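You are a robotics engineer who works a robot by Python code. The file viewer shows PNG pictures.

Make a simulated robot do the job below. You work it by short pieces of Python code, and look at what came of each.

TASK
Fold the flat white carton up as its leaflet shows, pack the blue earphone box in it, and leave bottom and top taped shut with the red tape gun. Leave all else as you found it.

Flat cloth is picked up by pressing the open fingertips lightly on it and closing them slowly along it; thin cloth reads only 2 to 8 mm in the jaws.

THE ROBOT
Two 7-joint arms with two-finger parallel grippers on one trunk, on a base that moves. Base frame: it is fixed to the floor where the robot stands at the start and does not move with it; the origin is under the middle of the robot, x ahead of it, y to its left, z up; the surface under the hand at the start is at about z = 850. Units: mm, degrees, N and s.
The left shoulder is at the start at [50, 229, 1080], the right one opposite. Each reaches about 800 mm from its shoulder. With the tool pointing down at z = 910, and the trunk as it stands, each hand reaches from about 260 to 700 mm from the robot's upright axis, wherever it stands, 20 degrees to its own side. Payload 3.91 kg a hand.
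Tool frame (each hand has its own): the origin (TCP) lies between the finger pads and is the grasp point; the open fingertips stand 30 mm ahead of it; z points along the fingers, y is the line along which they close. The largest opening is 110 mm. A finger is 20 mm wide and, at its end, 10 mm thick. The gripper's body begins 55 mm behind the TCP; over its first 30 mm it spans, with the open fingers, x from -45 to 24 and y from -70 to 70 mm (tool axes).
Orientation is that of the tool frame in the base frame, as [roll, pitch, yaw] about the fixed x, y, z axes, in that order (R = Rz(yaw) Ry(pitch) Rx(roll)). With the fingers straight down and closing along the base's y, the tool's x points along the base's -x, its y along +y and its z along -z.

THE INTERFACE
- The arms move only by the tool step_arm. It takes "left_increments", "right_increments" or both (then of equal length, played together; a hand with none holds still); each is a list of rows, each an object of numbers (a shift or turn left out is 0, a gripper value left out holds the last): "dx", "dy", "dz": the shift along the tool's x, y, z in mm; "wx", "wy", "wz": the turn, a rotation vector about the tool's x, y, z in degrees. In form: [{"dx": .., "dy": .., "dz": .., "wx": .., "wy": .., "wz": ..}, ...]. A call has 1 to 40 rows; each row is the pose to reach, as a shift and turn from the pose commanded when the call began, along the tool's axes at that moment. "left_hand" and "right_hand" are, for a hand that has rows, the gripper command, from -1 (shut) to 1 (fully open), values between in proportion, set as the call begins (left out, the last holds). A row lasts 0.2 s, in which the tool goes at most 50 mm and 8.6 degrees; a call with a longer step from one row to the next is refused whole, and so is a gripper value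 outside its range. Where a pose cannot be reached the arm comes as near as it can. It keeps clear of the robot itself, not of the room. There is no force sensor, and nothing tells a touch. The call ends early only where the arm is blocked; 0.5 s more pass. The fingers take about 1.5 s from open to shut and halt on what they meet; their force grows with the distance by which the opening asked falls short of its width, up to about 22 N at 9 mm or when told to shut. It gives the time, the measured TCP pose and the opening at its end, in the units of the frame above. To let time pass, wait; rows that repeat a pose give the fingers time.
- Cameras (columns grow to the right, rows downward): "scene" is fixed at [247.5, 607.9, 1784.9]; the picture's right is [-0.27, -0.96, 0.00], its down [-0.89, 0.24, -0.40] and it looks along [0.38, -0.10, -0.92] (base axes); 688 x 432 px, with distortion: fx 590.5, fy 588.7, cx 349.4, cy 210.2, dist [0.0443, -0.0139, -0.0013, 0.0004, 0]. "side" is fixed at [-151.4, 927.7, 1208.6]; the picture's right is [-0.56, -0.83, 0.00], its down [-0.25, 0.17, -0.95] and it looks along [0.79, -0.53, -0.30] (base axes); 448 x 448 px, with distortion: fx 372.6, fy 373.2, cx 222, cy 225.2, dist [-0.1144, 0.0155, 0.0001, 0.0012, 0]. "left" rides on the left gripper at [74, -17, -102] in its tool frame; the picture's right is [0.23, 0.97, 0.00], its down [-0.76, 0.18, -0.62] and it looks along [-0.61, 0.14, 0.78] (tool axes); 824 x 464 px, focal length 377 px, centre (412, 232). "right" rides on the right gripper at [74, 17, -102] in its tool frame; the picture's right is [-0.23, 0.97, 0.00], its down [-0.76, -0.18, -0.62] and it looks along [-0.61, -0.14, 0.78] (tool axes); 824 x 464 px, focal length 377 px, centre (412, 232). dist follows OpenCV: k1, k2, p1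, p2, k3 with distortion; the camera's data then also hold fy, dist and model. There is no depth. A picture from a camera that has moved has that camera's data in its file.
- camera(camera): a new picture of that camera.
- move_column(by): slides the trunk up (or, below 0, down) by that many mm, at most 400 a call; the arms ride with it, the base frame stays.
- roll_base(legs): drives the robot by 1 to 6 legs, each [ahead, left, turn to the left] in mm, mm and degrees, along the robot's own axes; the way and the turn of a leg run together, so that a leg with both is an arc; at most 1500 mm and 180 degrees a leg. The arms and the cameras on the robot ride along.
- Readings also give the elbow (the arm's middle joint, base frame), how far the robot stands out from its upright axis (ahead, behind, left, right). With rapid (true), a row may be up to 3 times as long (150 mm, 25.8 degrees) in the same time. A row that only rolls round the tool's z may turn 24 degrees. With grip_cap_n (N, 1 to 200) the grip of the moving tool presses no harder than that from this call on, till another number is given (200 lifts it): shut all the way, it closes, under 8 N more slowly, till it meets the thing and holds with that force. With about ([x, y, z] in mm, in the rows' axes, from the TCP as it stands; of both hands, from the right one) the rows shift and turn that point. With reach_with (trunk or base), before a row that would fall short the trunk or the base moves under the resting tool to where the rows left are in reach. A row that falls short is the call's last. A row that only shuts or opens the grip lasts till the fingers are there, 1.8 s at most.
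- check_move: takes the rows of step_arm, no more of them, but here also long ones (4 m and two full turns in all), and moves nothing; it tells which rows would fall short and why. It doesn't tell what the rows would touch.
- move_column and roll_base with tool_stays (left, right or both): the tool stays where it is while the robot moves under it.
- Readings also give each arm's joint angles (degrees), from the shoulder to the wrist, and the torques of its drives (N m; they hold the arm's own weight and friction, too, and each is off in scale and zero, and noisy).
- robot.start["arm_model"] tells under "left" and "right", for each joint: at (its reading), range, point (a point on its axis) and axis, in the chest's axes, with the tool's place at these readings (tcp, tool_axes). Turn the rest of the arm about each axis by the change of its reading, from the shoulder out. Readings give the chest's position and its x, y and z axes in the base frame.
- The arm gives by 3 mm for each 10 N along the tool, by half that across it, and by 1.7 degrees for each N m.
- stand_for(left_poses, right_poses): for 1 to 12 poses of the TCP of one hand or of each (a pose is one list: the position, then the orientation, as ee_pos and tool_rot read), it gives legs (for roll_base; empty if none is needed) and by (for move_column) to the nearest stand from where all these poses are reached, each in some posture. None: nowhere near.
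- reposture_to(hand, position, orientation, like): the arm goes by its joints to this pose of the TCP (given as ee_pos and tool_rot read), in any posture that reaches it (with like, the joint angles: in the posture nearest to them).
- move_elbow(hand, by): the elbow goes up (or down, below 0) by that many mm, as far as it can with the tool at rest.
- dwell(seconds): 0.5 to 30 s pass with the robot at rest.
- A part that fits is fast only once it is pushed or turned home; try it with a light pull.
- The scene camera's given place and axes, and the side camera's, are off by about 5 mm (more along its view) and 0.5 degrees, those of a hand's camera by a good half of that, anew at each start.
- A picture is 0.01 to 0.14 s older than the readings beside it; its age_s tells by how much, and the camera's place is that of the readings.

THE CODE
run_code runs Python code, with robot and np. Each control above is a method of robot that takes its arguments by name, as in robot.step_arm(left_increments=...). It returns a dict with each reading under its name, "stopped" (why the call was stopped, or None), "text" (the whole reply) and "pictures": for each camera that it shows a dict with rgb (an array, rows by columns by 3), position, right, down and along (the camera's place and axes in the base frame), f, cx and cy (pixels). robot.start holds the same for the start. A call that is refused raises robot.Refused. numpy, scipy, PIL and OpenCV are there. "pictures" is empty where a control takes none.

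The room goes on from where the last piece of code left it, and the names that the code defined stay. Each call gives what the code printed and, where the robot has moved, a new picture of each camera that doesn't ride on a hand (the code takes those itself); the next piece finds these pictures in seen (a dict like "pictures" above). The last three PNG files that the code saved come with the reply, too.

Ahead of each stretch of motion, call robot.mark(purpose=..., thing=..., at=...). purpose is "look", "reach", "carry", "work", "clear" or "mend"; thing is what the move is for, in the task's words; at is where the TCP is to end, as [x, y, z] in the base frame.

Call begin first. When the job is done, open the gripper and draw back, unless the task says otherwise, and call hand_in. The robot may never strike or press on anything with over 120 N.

Request:
begin()

```text
The code runs in /workdir/runs/start0.
clock: 0.0
left_ee_pos: [262.2, 398.4, 1084.6]
left_tool_rot: [180.0, 0.0, 180.0]
left_finger_gap: 109.7
left_joint angles: [33.7, 116.5, -7.3, 121.2, 124.4, -101.4, 25.1]
left_joint torques: [2.91, 7.63, 4.15, -1.8, -0.05, 0.0, 0.02]
left_elbow: [-10.0, 509.2, 1201.8]
right_ee_pos: [414.2, 44.6, 1103.7]
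right_tool_rot: [180.0, 0.0, -180.0]
right_finger_gap: 109.9
right_joint angles: [106.9, 2.3, -71.3, 76.6, -77.0, 112.2, -100.3]
right_joint torques: [12.81, 1.26, 5.76, -2.13, -0.16, 0.1, 0.2]
right_elbow: [348.0, -225.9, 1176.5]
trunk travel left (down, up): [-300.0, 203.0]
robot x, y, heading: [-2.5, 0.3, -0.1]
stands out: [459.0, 295.0, 579.0, 295.0]
chest position: [0.0, -0.3, 1079.8]
chest axes: [[1.0, 0.0, 0.0], [0.0, 1.0, 0.0], [0.0, 0.0, 1.0]]
at 0 s; pictures: scene, side
```

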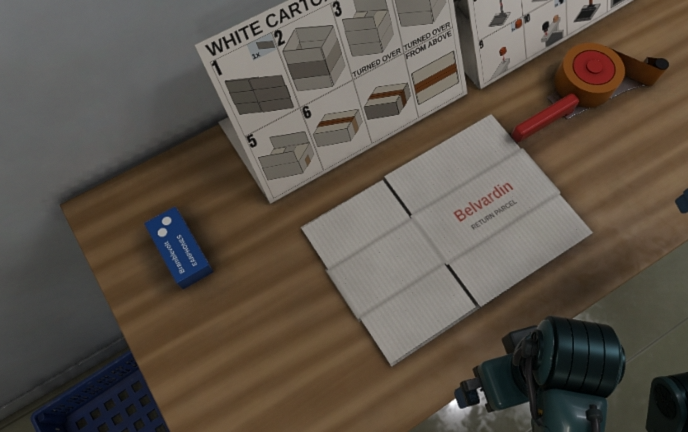

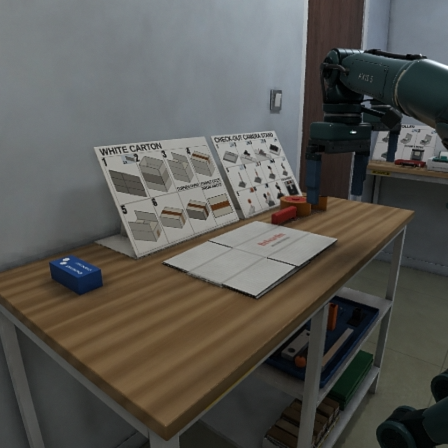

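```python
import numpy as np, cv2
from PIL import Image
print(robot.start.keys())
for k,v in robot.start.items():
    if k not in ('pictures','text'): print(k, v)
print([m for m in dir(robot) if not m.startswith('_')])
P={}
for c in ['left','right','scene','side']:
    r=robot.camera(camera=c)
    p=r['pictures'][c]; P[c]=p
    print(c,{k:v for k,v in p.items() if k!='rgb'})
Image.fromarray(P['left']['rgb']).save('l.png')
Image.fromarray(P['right']['rgb']).save('r.png')
Image.fromarray(P['scene']['rgb']).resize((688*2,432*2),Image.LANCZOS).save('s.png')
```

```text
dict_keys(['stopped', 'text', 'clock', 'left_ee_pos', 'left_tool_rot', 'left_finger_gap', 'left_joint angles', 'left_joint torques', 'left_elbow', 'right_ee_pos', 'right_tool_rot', 'right_finger_gap', 'right_joint angles', 'right_joint torques', 'right_elbow', 'trunk travel left (down, up)', 'robot x, y, heading', 'stands out', 'chest position', 'chest axes', 'pictures', 'arm_model'])
stopped None
clock 0.0
left_ee_pos [262.2, 398.4, 1084.6]
left_tool_rot [180.0, 0.0, 180.0]
left_finger_gap 109.7
left_joint angles [33.7, 116.5, -7.3, 121.2, 124.4, -101.4, 25.1]
left_joint torques [2.91, 7.63, 4.15, -1.8, -0.05, 0.0, 0.02]
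left_elbow [-10.0, 509.2, 1201.8]
right_ee_pos [414.2, 44.6, 1103.7]
right_tool_rot [180.0, 0.0, -180.0]
right_finger_gap 109.9
right_joint angles [106.9, 2.3, -71.3, 76.6, -77.0, 112.2, -100.3]
right_joint torques [12.81, 1.26, 5.76, -2.13, -0.16, 0.1, 0.2]
right_elbow [348.0, -225.9, 1176.5]
trunk travel left (down, up) [-300.0, 203.0]
robot x, y, heading [-2.5, 0.3, -0.1]
stands out [459.0, 295.0, 579.0, 295.0]
chest position [0.0, -0.3, 1079.8]
chest axes [[1.0, 0.0, 0.0], [0.0, 1.0, 0.0], [0.0, 0.0, 1.0]]
arm_model {'left': {'at': [33.71, 116.52, -7.32, 121.25, 124.38, -101.35, 25.07], 'range': [[-66.0, 170.0], [-23.0, 147.0], [-147.0, 147.0], [2.0, 144.0], [-164.0, 164.0], [-115.0, 115.0], [-172.0, 172.0]], 'point': [[50.0, 164.6, 0.0], [50.0, 229.0, 0.0], [27.0, 312.2, 34.5], [-9.0, 507.5, 124.3], [81.2, 483.5, 154.2], [262.3, 398.8, 194.4], [262.4, 398.8, 139.4]], 'axis': [[0.0, -1.0, 0.0], [0.8319, 0.0, 0.555], [0.2478, -0.8948, -0.3714], [0.3865, 0.4428, -0.809], [-0.888, 0.4155, -0.1968], [-0.4238, -0.9058, -0.0003], [-0.0001, -0.0002, 1.0]], 'slides': [False, False, False, False, False, False, False], 'tcp': [262.4, 398.8, 4.4], 'tool_axes': [[-1.0, 0.0001, -0.0001], [0.0001, 1.0, 0.0002], [0.0001, 0.0002, -1.0]]}, 'right': {'at': [106.93, 2.32, -71.26, 76.57, -76.96, 112.17, -100.34], 'range': [[-66.0, 170.0], [-23.0, 147.0], [-147.0, 147.0], [2.0, 144.0], [-164.0, 164.0], [-115.0, 115.0], [-172.0, 172.0]], 'point': [[50.0, -164.6, 0.0], [50.0, -229.0, 0.0], [138.9, -232.8, 27.1], [345.2, -222.6, 96.6], [380.1, -140.3, 137.0], [414.1, 45.5, 214.0], [414.1, 45.5, 159.0]], 'axis': [[0.0, -1.0, 0.0], [0.2912, 0.0, -0.9567], [0.9559, -0.0404, 0.2909], [-0.2882, -0.321, 0.9022], [0.1667, 0.9109, 0.3774], [-0.9837, 0.18, 0.0], [0.0, 0.0001, -1.0]], 'slides': [False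, False, False, False, False, False, False], 'tcp': [414.1, 45.5, 24.0], 'tool_axes': [[-1.0, 0.0005, 0.0], [0.0005, 1.0, 0.0001], [0.0, 0.0001, -1.0]]}}
['Refused', 'start']
left {'position': array([ 188.2,  381.9, 1187.1]), 'right': array([-2.284e-01,  9.736e-01, -1.000e-04]), 'down': array([0.7606, 0.1785, 0.6243]), 'along': array([ 0.6078,  0.1425, -0.7812]), 'f': 377.2, 'cx': 412.0, 'cy': 232.0, 'age_s': 0.025}
right {'position': array([ 340.5,   62.1, 1206.2]), 'right': array([ 2.276e-01,  9.737e-01, -2.000e-04]), 'down': array([ 0.7607, -0.1777,  0.6244]), 'along': array([ 0.6079, -0.1423, -0.7812]), 'f': 377.2, 'cx': 412.0, 'cy': 232.0, 'age_s': 0.032}
scene {'position': array([ 247.5,  607.9, 1784.9]), 'right': array([-0.2652, -0.9642,  0.    ]), 'down': array([-0.8855,  0.2436, -0.3957]), 'along': array([ 0.3815, -0.1049, -0.9184]), 'f': 590.5, 'cx': 349.4, 'cy': 210.2, 'fy': 588.7, 'dist': array([ 0.0443, -0.0139, -0.0013,  0.0004,  0.    ]), 'model': 'radial', 'age_s': 0.02}
side {'position': array([-151.4,  927.7, 1208.6]), 'right': array([-0.559 , -0.8291,  0.    ]), 'down': array([-0.2493,  0.1681, -0.9537]), 'along': array([ 0.7908, -0.5332, -0.3007]), 'f': 372.6, 'cx': 222.0, 'cy': 225.2, 'fy': 373.2, 'dist': array([-1.144e-01,  1.550e-02,  1.000e-04,  1.200e-03,  0.000e+00]), 'model': 'radial', 'age_s': 0.023}
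at 0 s; pictures: l.png, r.png, s.png
```

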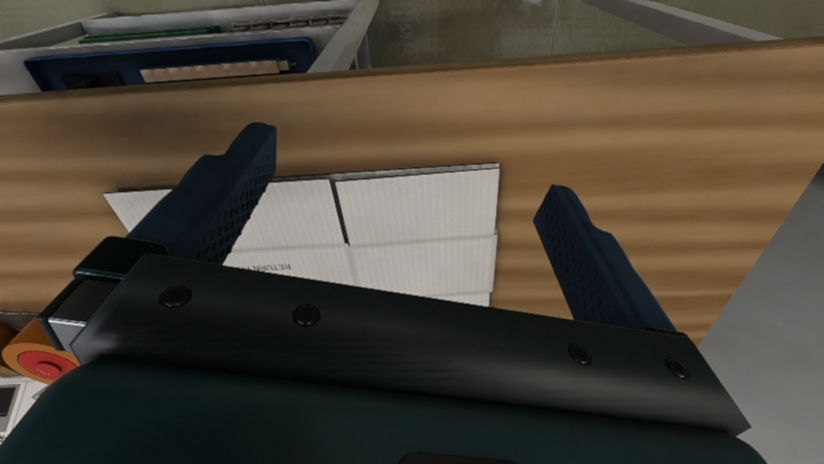

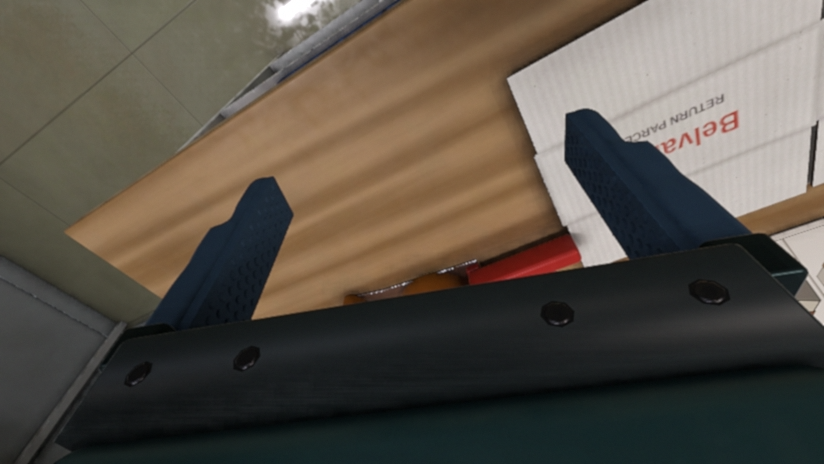

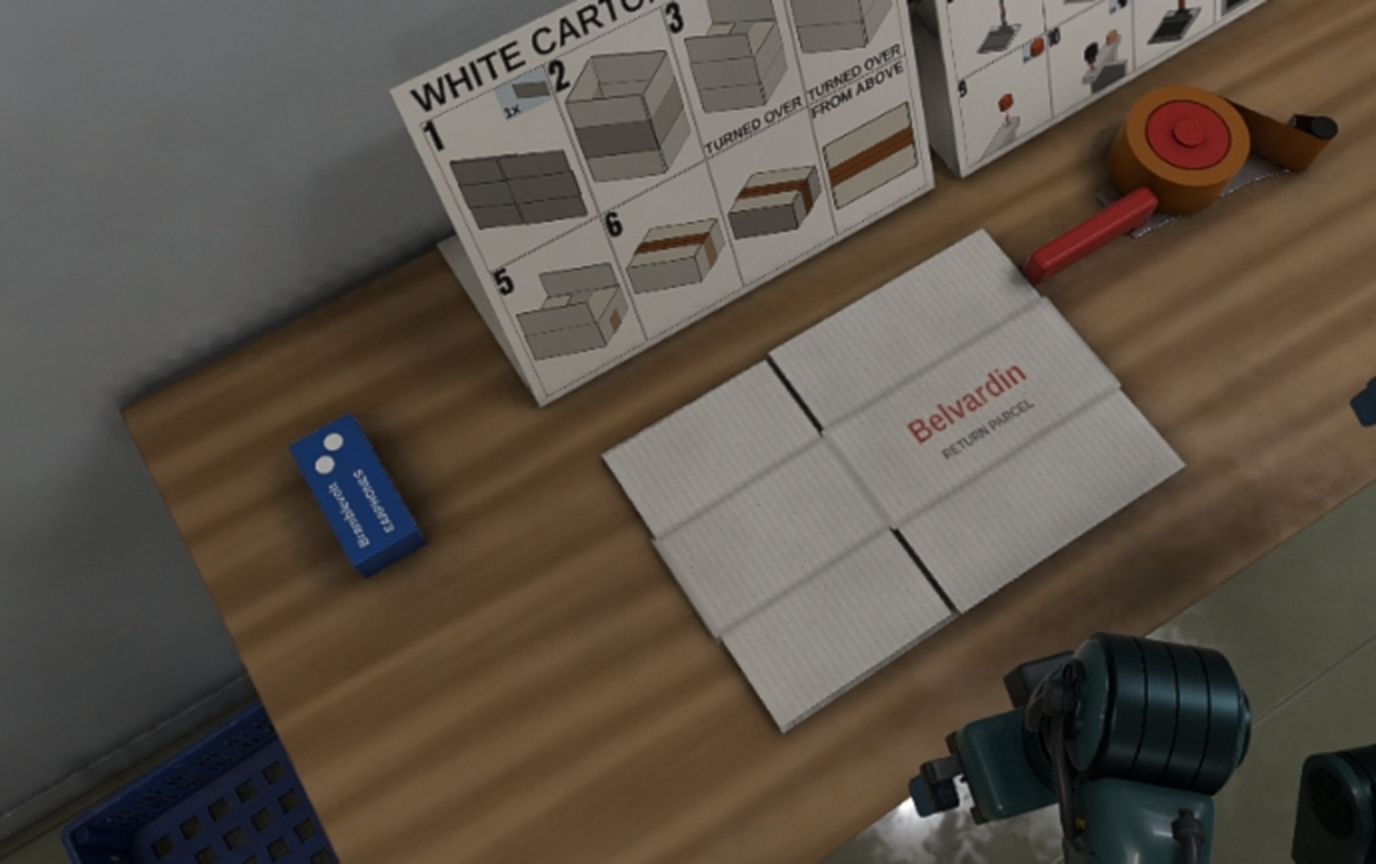

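```python
def avg(c,n=8):
    a=[];
    for i in range(n):
        p=robot.camera(camera=c)['pictures'][c]; a.append(p['rgb'].astype(np.float32))
    p=dict(p); p['rgb']=np.clip(np.mean(a,0),0,255).astype(np.uint8); return p
S0=avg('scene'); D0=avg('side')
def crop(p,x0,y0,x1,y1,s,name,gain=1.0):
    im=p['rgb'] if isinstance(p,dict) else p
    im=np.clip(im[y0:y1,x0:x1].astype(np.float32)*gain,0,255).astype(np.uint8)
    Image.fromarray(im).resize((int((x1-x0)*s),int((y1-y0)*s)),Image.BICUBIC).save(name)
crop(S0,190,0,480,210,5,'a.png',1.4)
crop(S0,490,20,688,160,7,'b.png',1.5)
crop(D0,85,125,345,305,5.5,'c.png',1.4)
```

```text
at 0 s; pictures: a.png, b.png, c.png
```

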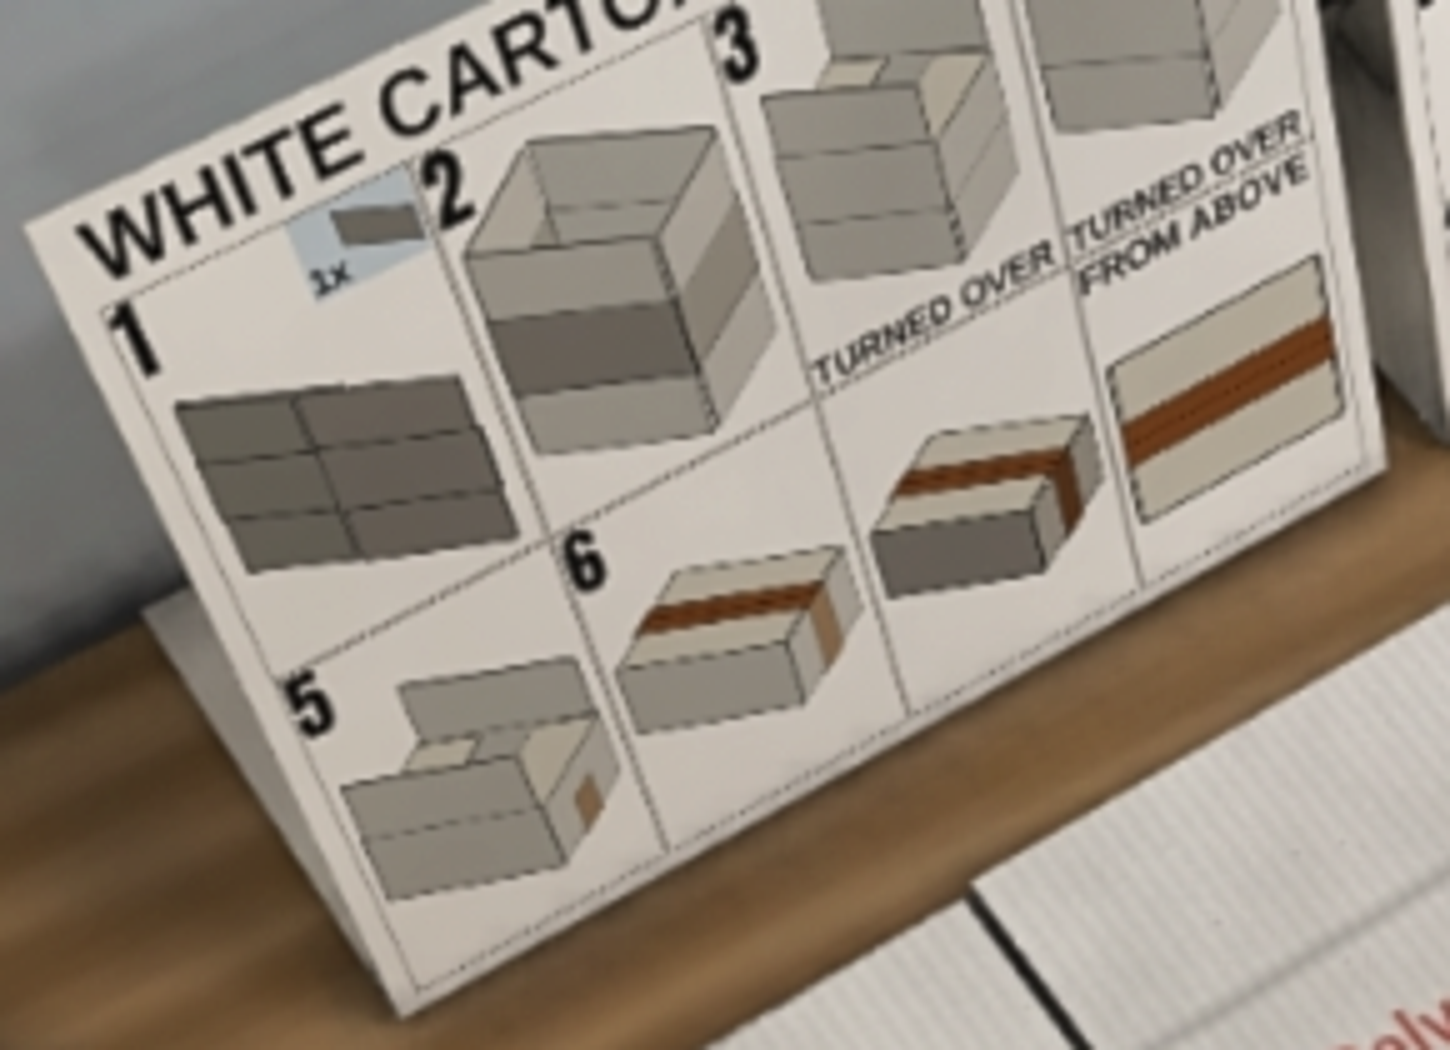

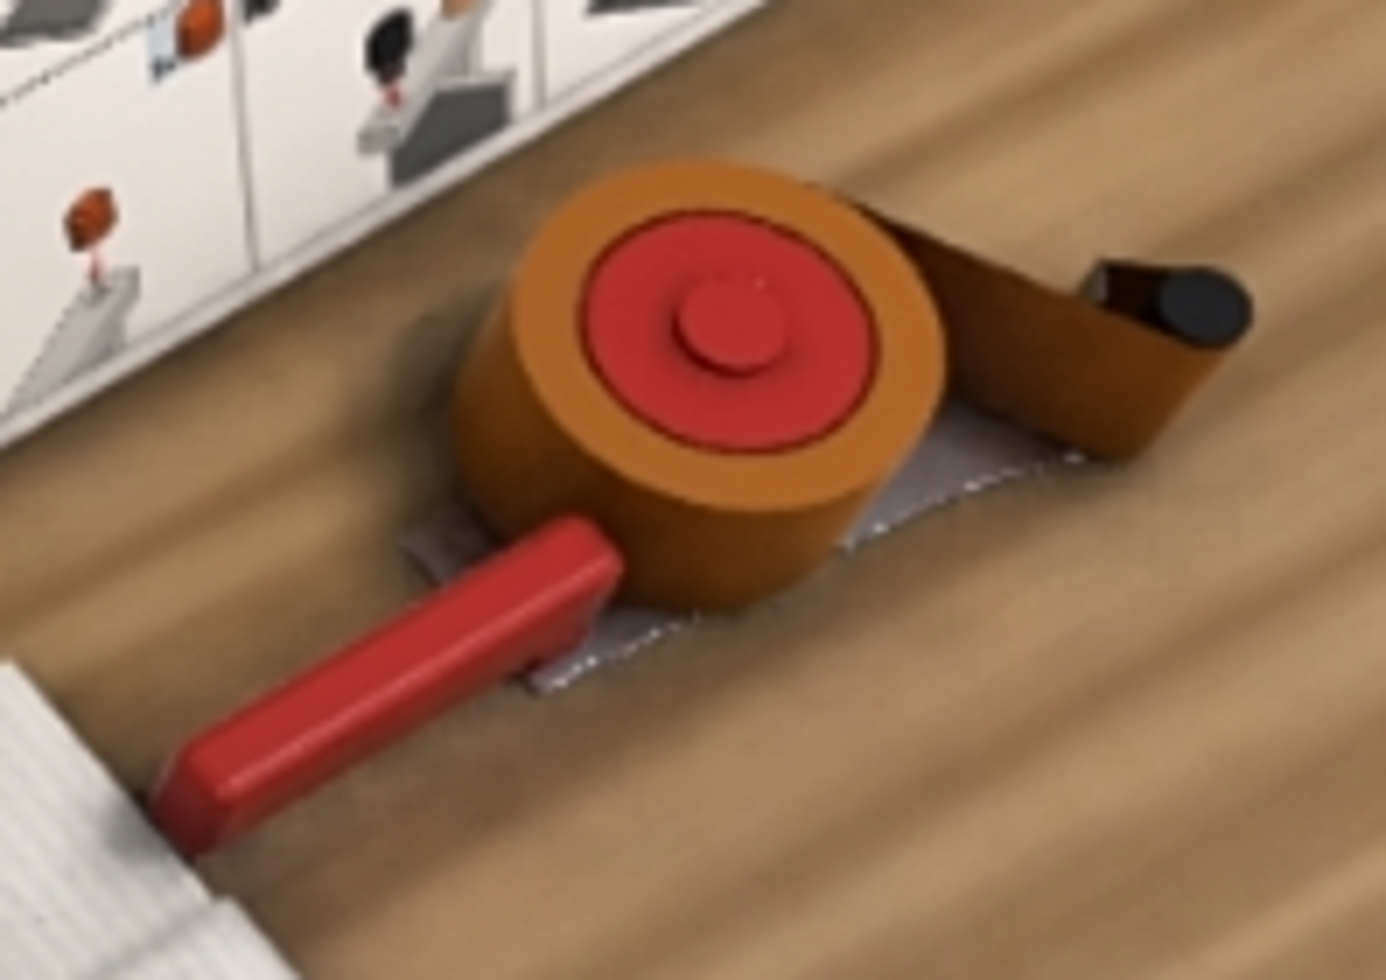

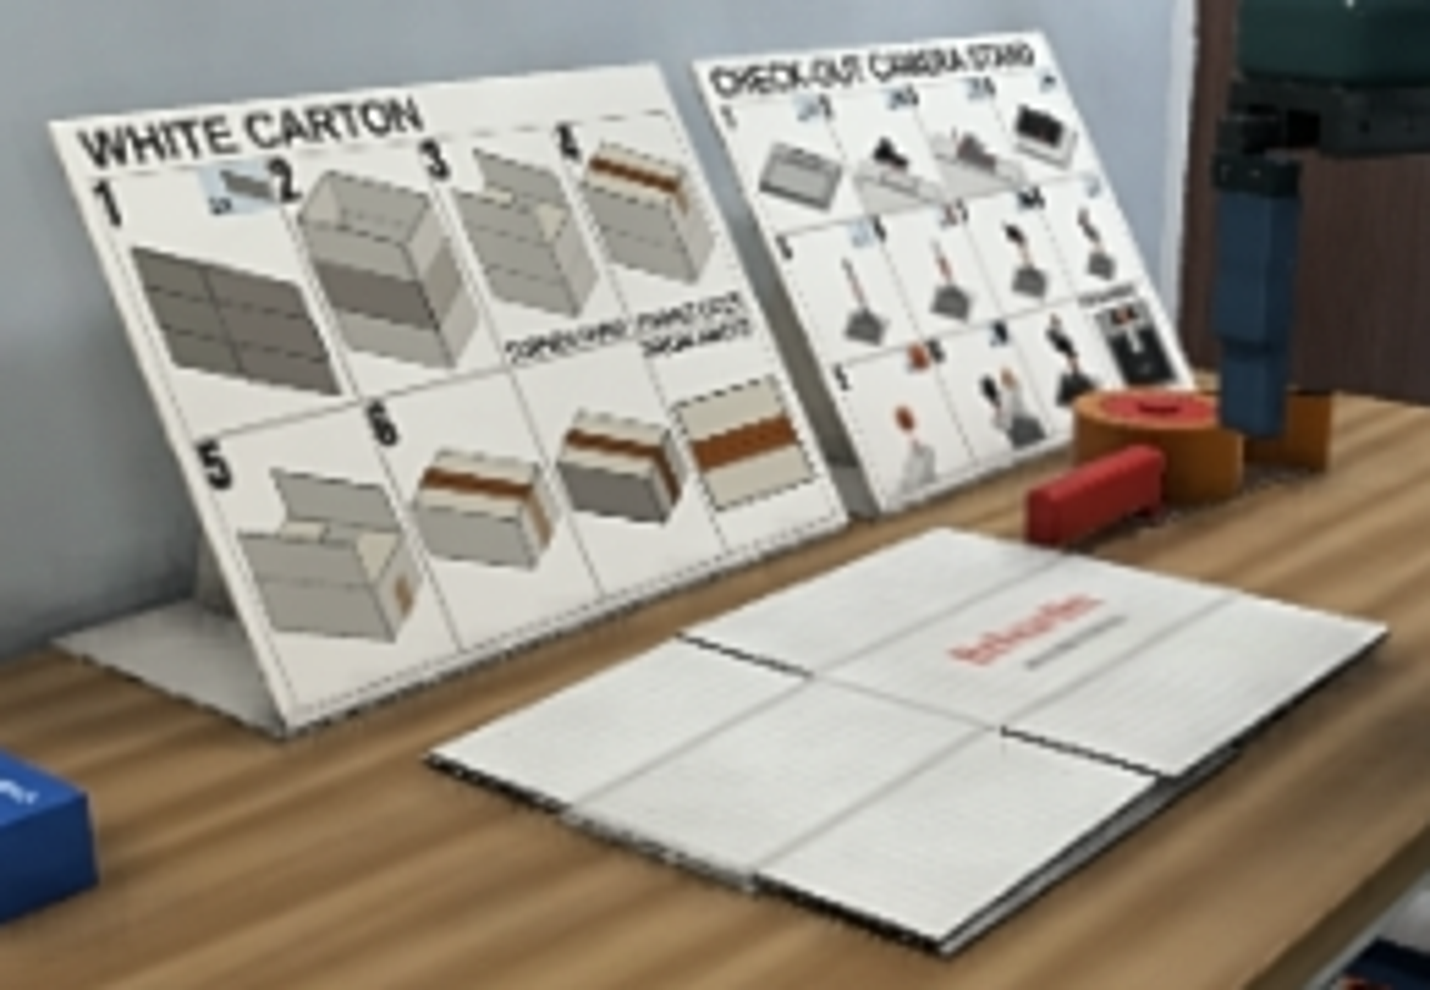

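```python
from scipy.spatial.transform import Rotation as Rot
def Kof(p): return np.array([[p['f'],0,p['cx']],[0,p.get('fy',p['f']),p['cy']],[0,0,1.]])
def Dof(p): return np.array(p.get('dist',np.zeros(5)),float)
def Rof(p): return np.array([p['right'],p['down'],p['along']],float)
def ray(p,u,v):
    n=cv2.undistortPoints(np.array([[[u,v]]],float),Kof(p),Dof(p))[0,0]
    d=Rof(p).T@np.array([n[0],n[1],1.]); return np.array(p['position'],float),d/np.linalg.norm(d)
def onz(p,u,v,z):
    o,d=ray(p,u,v); return o+d*(z-o[2])/d[2]
def proj(p,X):
    X=np.atleast_2d(np.array(X,float)); Xc=(X-p['position'])@Rof(p).T
    uv,_=cv2.projectPoints(Xc,np.zeros(3),np.zeros(3),Kof(p),Dof(p)); return uv[:,0,:]
def tri(*obs):
    A=np.zeros((3,3));b=np.zeros(3);rs=[]
    for p,u,v in obs:
        o,d=ray(p,u,v);M=np.eye(3)-np.outer(d,d);A+=M;b+=M@o;rs.append((o,M))
    X=np.linalg.solve(A,b); return X.round(1),[round(float(np.linalg.norm(M@(X-o))),1) for o,M in rs]
def ortho(p,z,x0,x1,y0,y1,s=2,name=None,grid=50,gain=1.0):
    # picture: up = +x, right = -y
    xs=np.arange(x1,x0,-1/s); ys=np.arange(y1,y0,-1/s)
    Y,X=np.meshgrid(ys,xs); pts=np.stack([X.ravel(),Y.ravel(),np.full(X.size,z)],1)
    uv=proj(p,pts).reshape(X.shape+(2,)).astype(np.float32)
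    im=cv2.remap(p['rgb'],uv[...,0],uv[...,1],cv2.INTER_CUBIC)
    im=np.clip(im.astype(float)*gain,0,255).astype(np.uint8).copy()
    if grid:
        ov=im.copy()
        for x in range(int(np.ceil(x0/grid))*grid,int(x1),grid):
            r=int((x1-x)*s); cv2.line(ov,(0,r),(im.shape[1],r),(0,255,255),1); cv2.putText(im,str(x),(2,r-2),0,0.45,(255,255,0),1);cv2.putText(ov,str(x),(2,r-2),0,0.45,(255,255,0),1)
        for y in range(int(np.ceil(y0/grid))*grid,int(y1),grid):
            c=int((y1-y)*s); cv2.line(ov,(c,0),(c,im.shape[0]),(0,255,255),1); cv2.putText(im,str(y),(c+2,12),0,0.45,(255,255,0),1);cv2.putText(ov,str(y),(c+2,12),0,0.45,(255,255,0),1)
        im=cv2.addWeighted(im,0.7,ov,0.3,0)
    if name: Image.fromarray(im).save(name)
    return im
L0=avg('left',4);R0=avg('right',4)
# carton corners
print('NL',tri((S0,392.3,365),(D0,85+943/5.5-.5,125+945/5.5-.5),(L0,499,168)))
print('FL',tri((S0,300.8,227.3),(D0,85+422/5.5-.5,125+757/5.5-.5)))
print('NR',tri((S0,592.3,232),(D0,85+1388/5.5-.5,125+624/5.5-.5),(L0,104,193),(R0,507,78)))
print('FR',tri((S0,491,114),(D0,85+940/5.5-.5,125+527/5.5-.5)))
print('slotN',tri((S0,446.5,264),(D0,85+1000/5.5-.5,125+730/5.5-.5),(L0,347,243)))
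print('table corner',tri((S0,60,204),(D0,0,270)))
ortho(S0,850,250,950,-150,950,1.3,'a.png',gain=1.3)
ortho(D0,850,250,950,-150,950,1.3,'b.png',gain=1.3)
```

```text
NL (array([357.4, 507.1, 852.6]), [8.6, 3.2, 8.2])
FL (array([624.7, 586.7, 851.9]), [3.1, 3.1])
NR (array([471. , 122. , 861.4]), [14.3, 5.1, 5.6, 11.9])
FR (array([743.5, 199.9, 863. ]), [4.5, 4.5])
slotN (array([489. , 371.2, 856.8]), [8.7, 6.4, 8.5])
table corner (array([757.9, 948.6, 872.8]), [18.3, 18.3])
at 0 s; pictures: a.png, b.png
```

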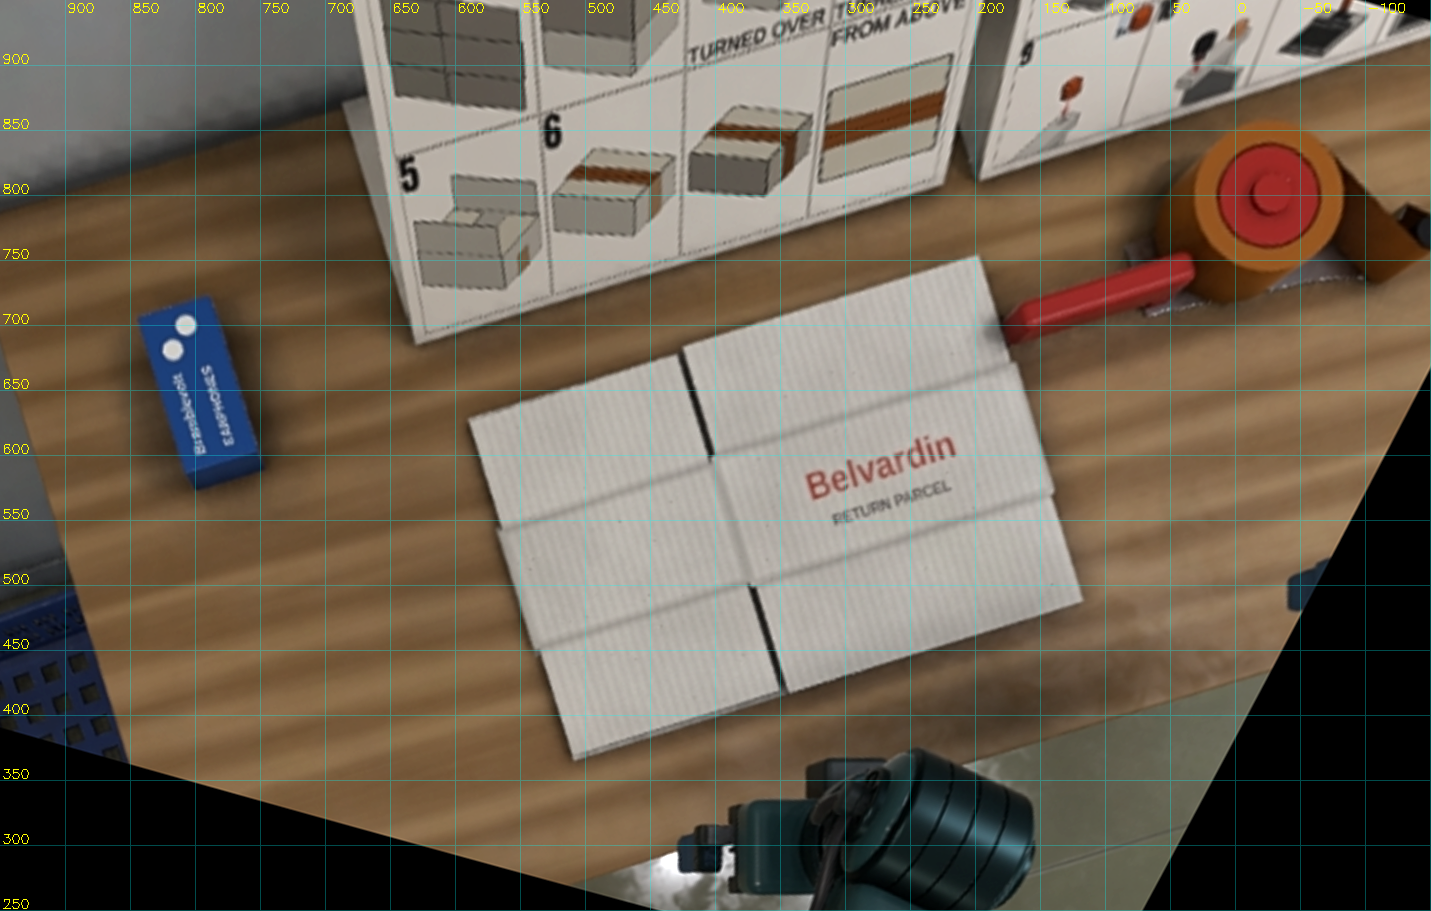

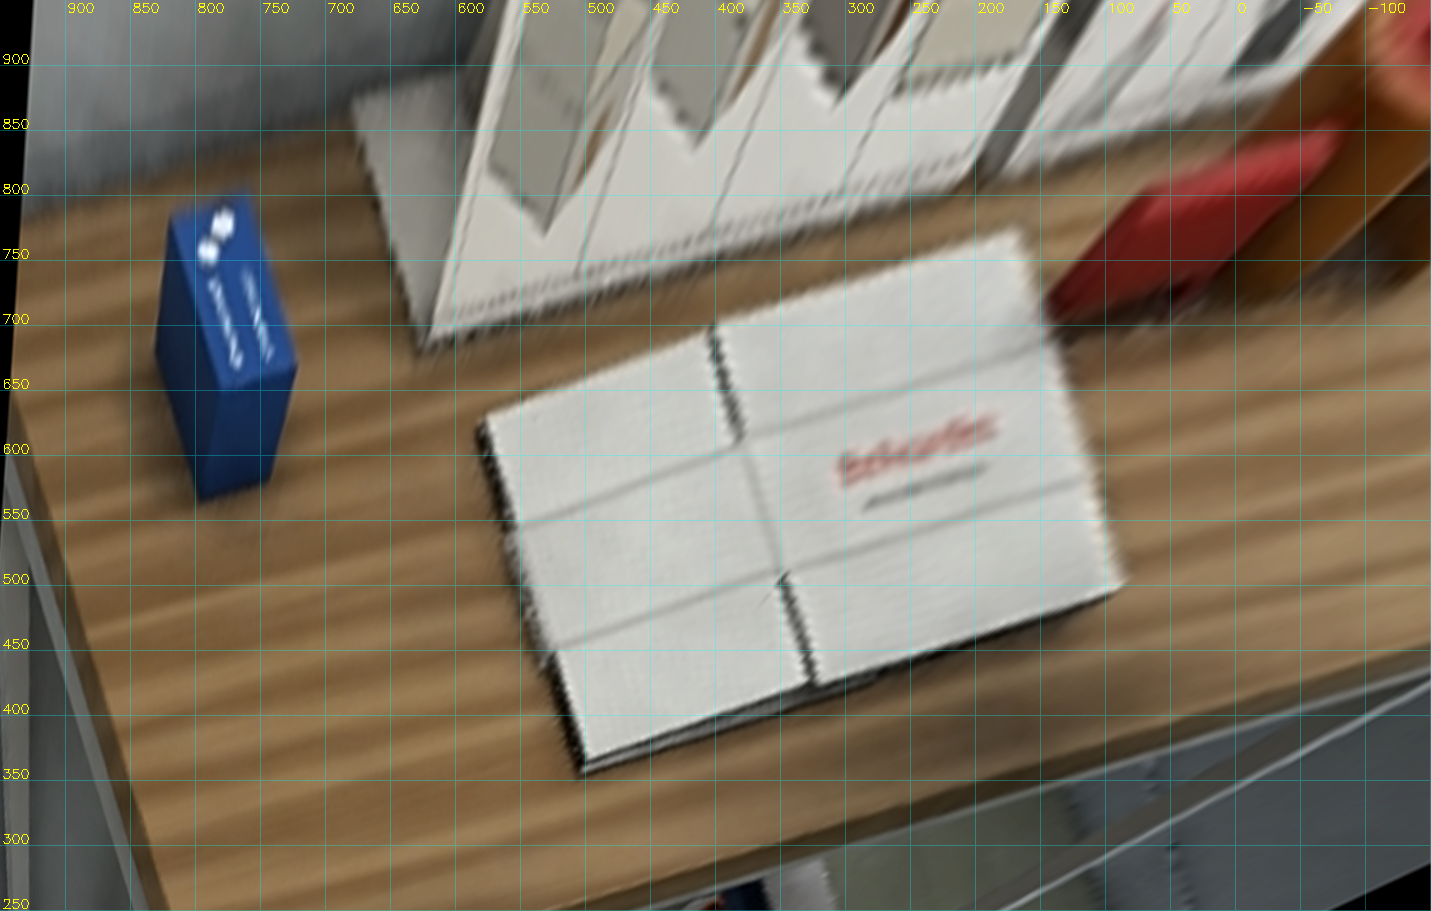

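```python
def zoom(p,x0,y0,x1,y1,s,name=None,gain=1.0,step=10,pts=None):
    im=p['rgb'] if isinstance(p,dict) else p
    H,W=im.shape[:2]; x0=max(0,int(x0));y0=max(0,int(y0));x1=min(W,int(x1));y1=min(H,int(y1))
    im=np.clip(im[y0:y1,x0:x1].astype(np.float32)*gain,0,255).astype(np.uint8)
    im=cv2.resize(im,None,fx=s,fy=s,interpolation=cv2.INTER_CUBIC)
    for x in range(int(np.ceil(x0/step))*step,x1,step):
        c=int((x-x0+.5)*s); cv2.line(im,(c,0),(c,8),(255,255,0),1); cv2.putText(im,str(x),(c-12,20),0,0.4,(255,255,0),1)
    for y in range(int(np.ceil(y0/step))*step,y1,step):
        r=int((y-y0+.5)*s); cv2.line(im,(0,r),(8,r),(255,255,0),1); cv2.putText(im,str(y),(10,r+4),0,0.4,(255,255,0),1)
    if pts is not None:
        for u,v in pts:
            cv2.drawMarker(im,(int((u-x0+.5)*s),int((v-y0+.5)*s)),(0,255,0),cv2.MARKER_CROSS,9,1)
    if name: Image.fromarray(im).save(name)
    return im
zoom(L0,260,140,520,310,5.5,'a.png',1.2,20)
zoom(D0,155,215,345,305,7.5,'b.png',1.2)
zoom(R0,480,0,824,280,4,'c.png',1.2,20)
```

```text
at 0 s; pictures: a.png, b.png, c.png
```

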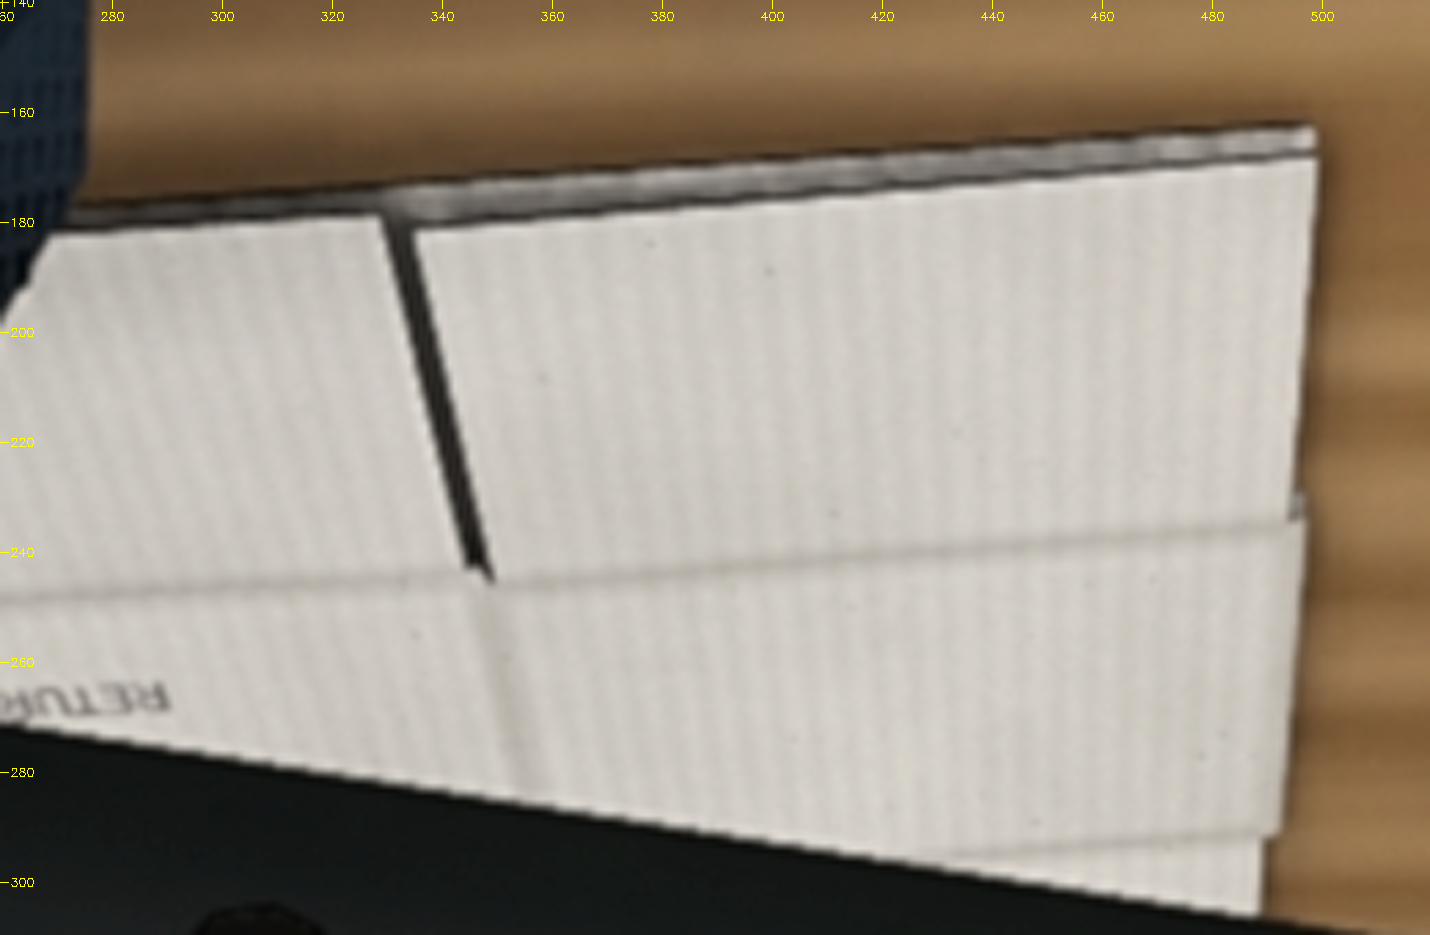

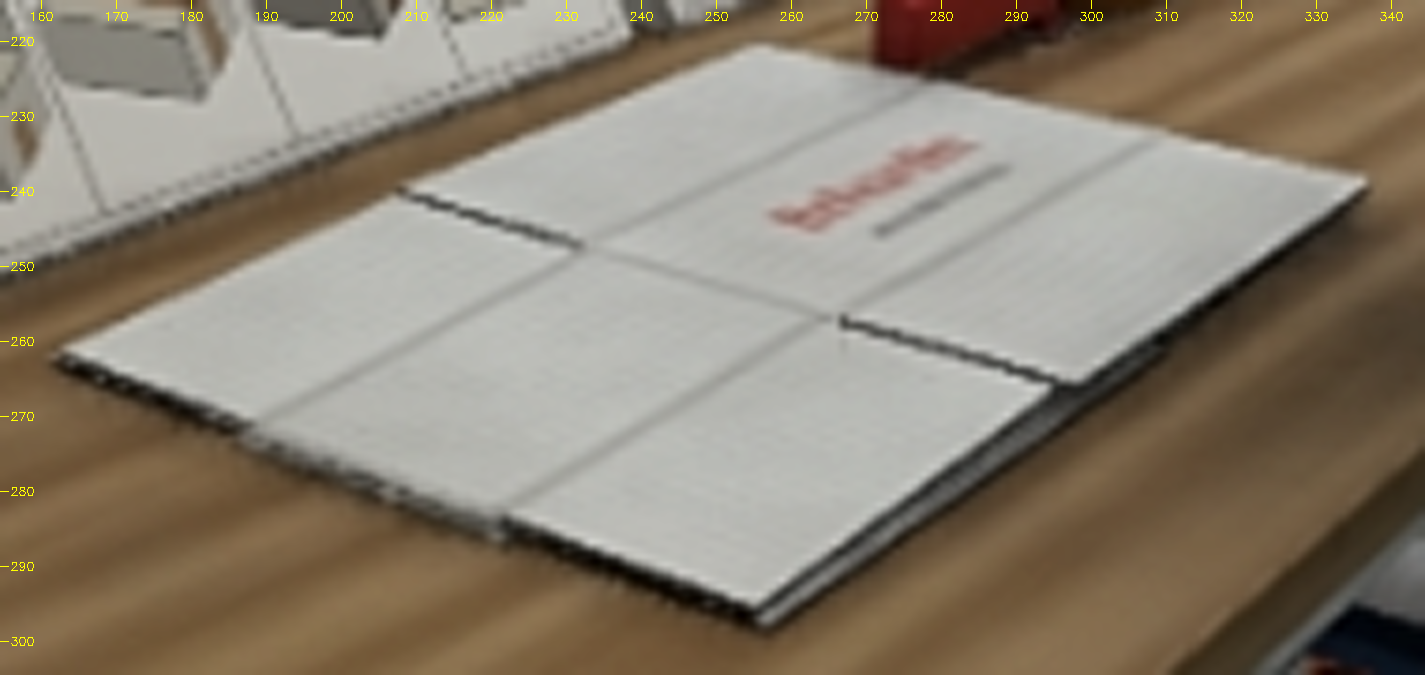

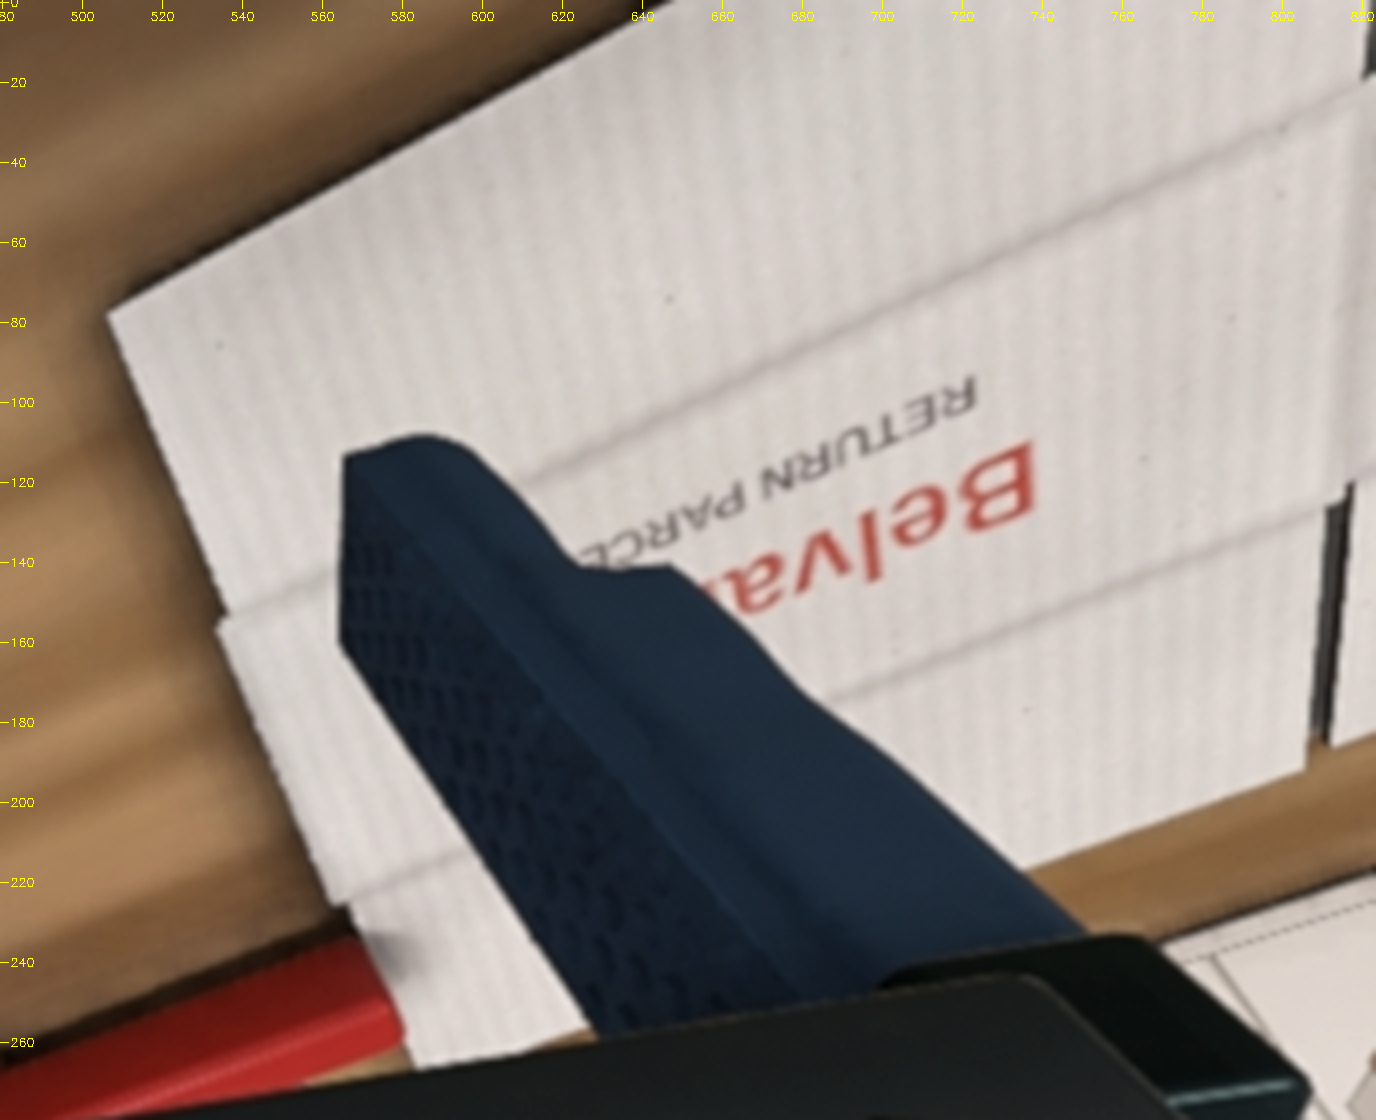

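```python
zoom(S0,290,170,490,375,6,'a.png',1.2)
zoom(S0,420,100,610,260,7,'b.png',1.2)
zoom(L0,0,160,280,400,5,'c.png',1.2,20)
```

```text
at 0 s; pictures: a.png, b.png, c.png
```

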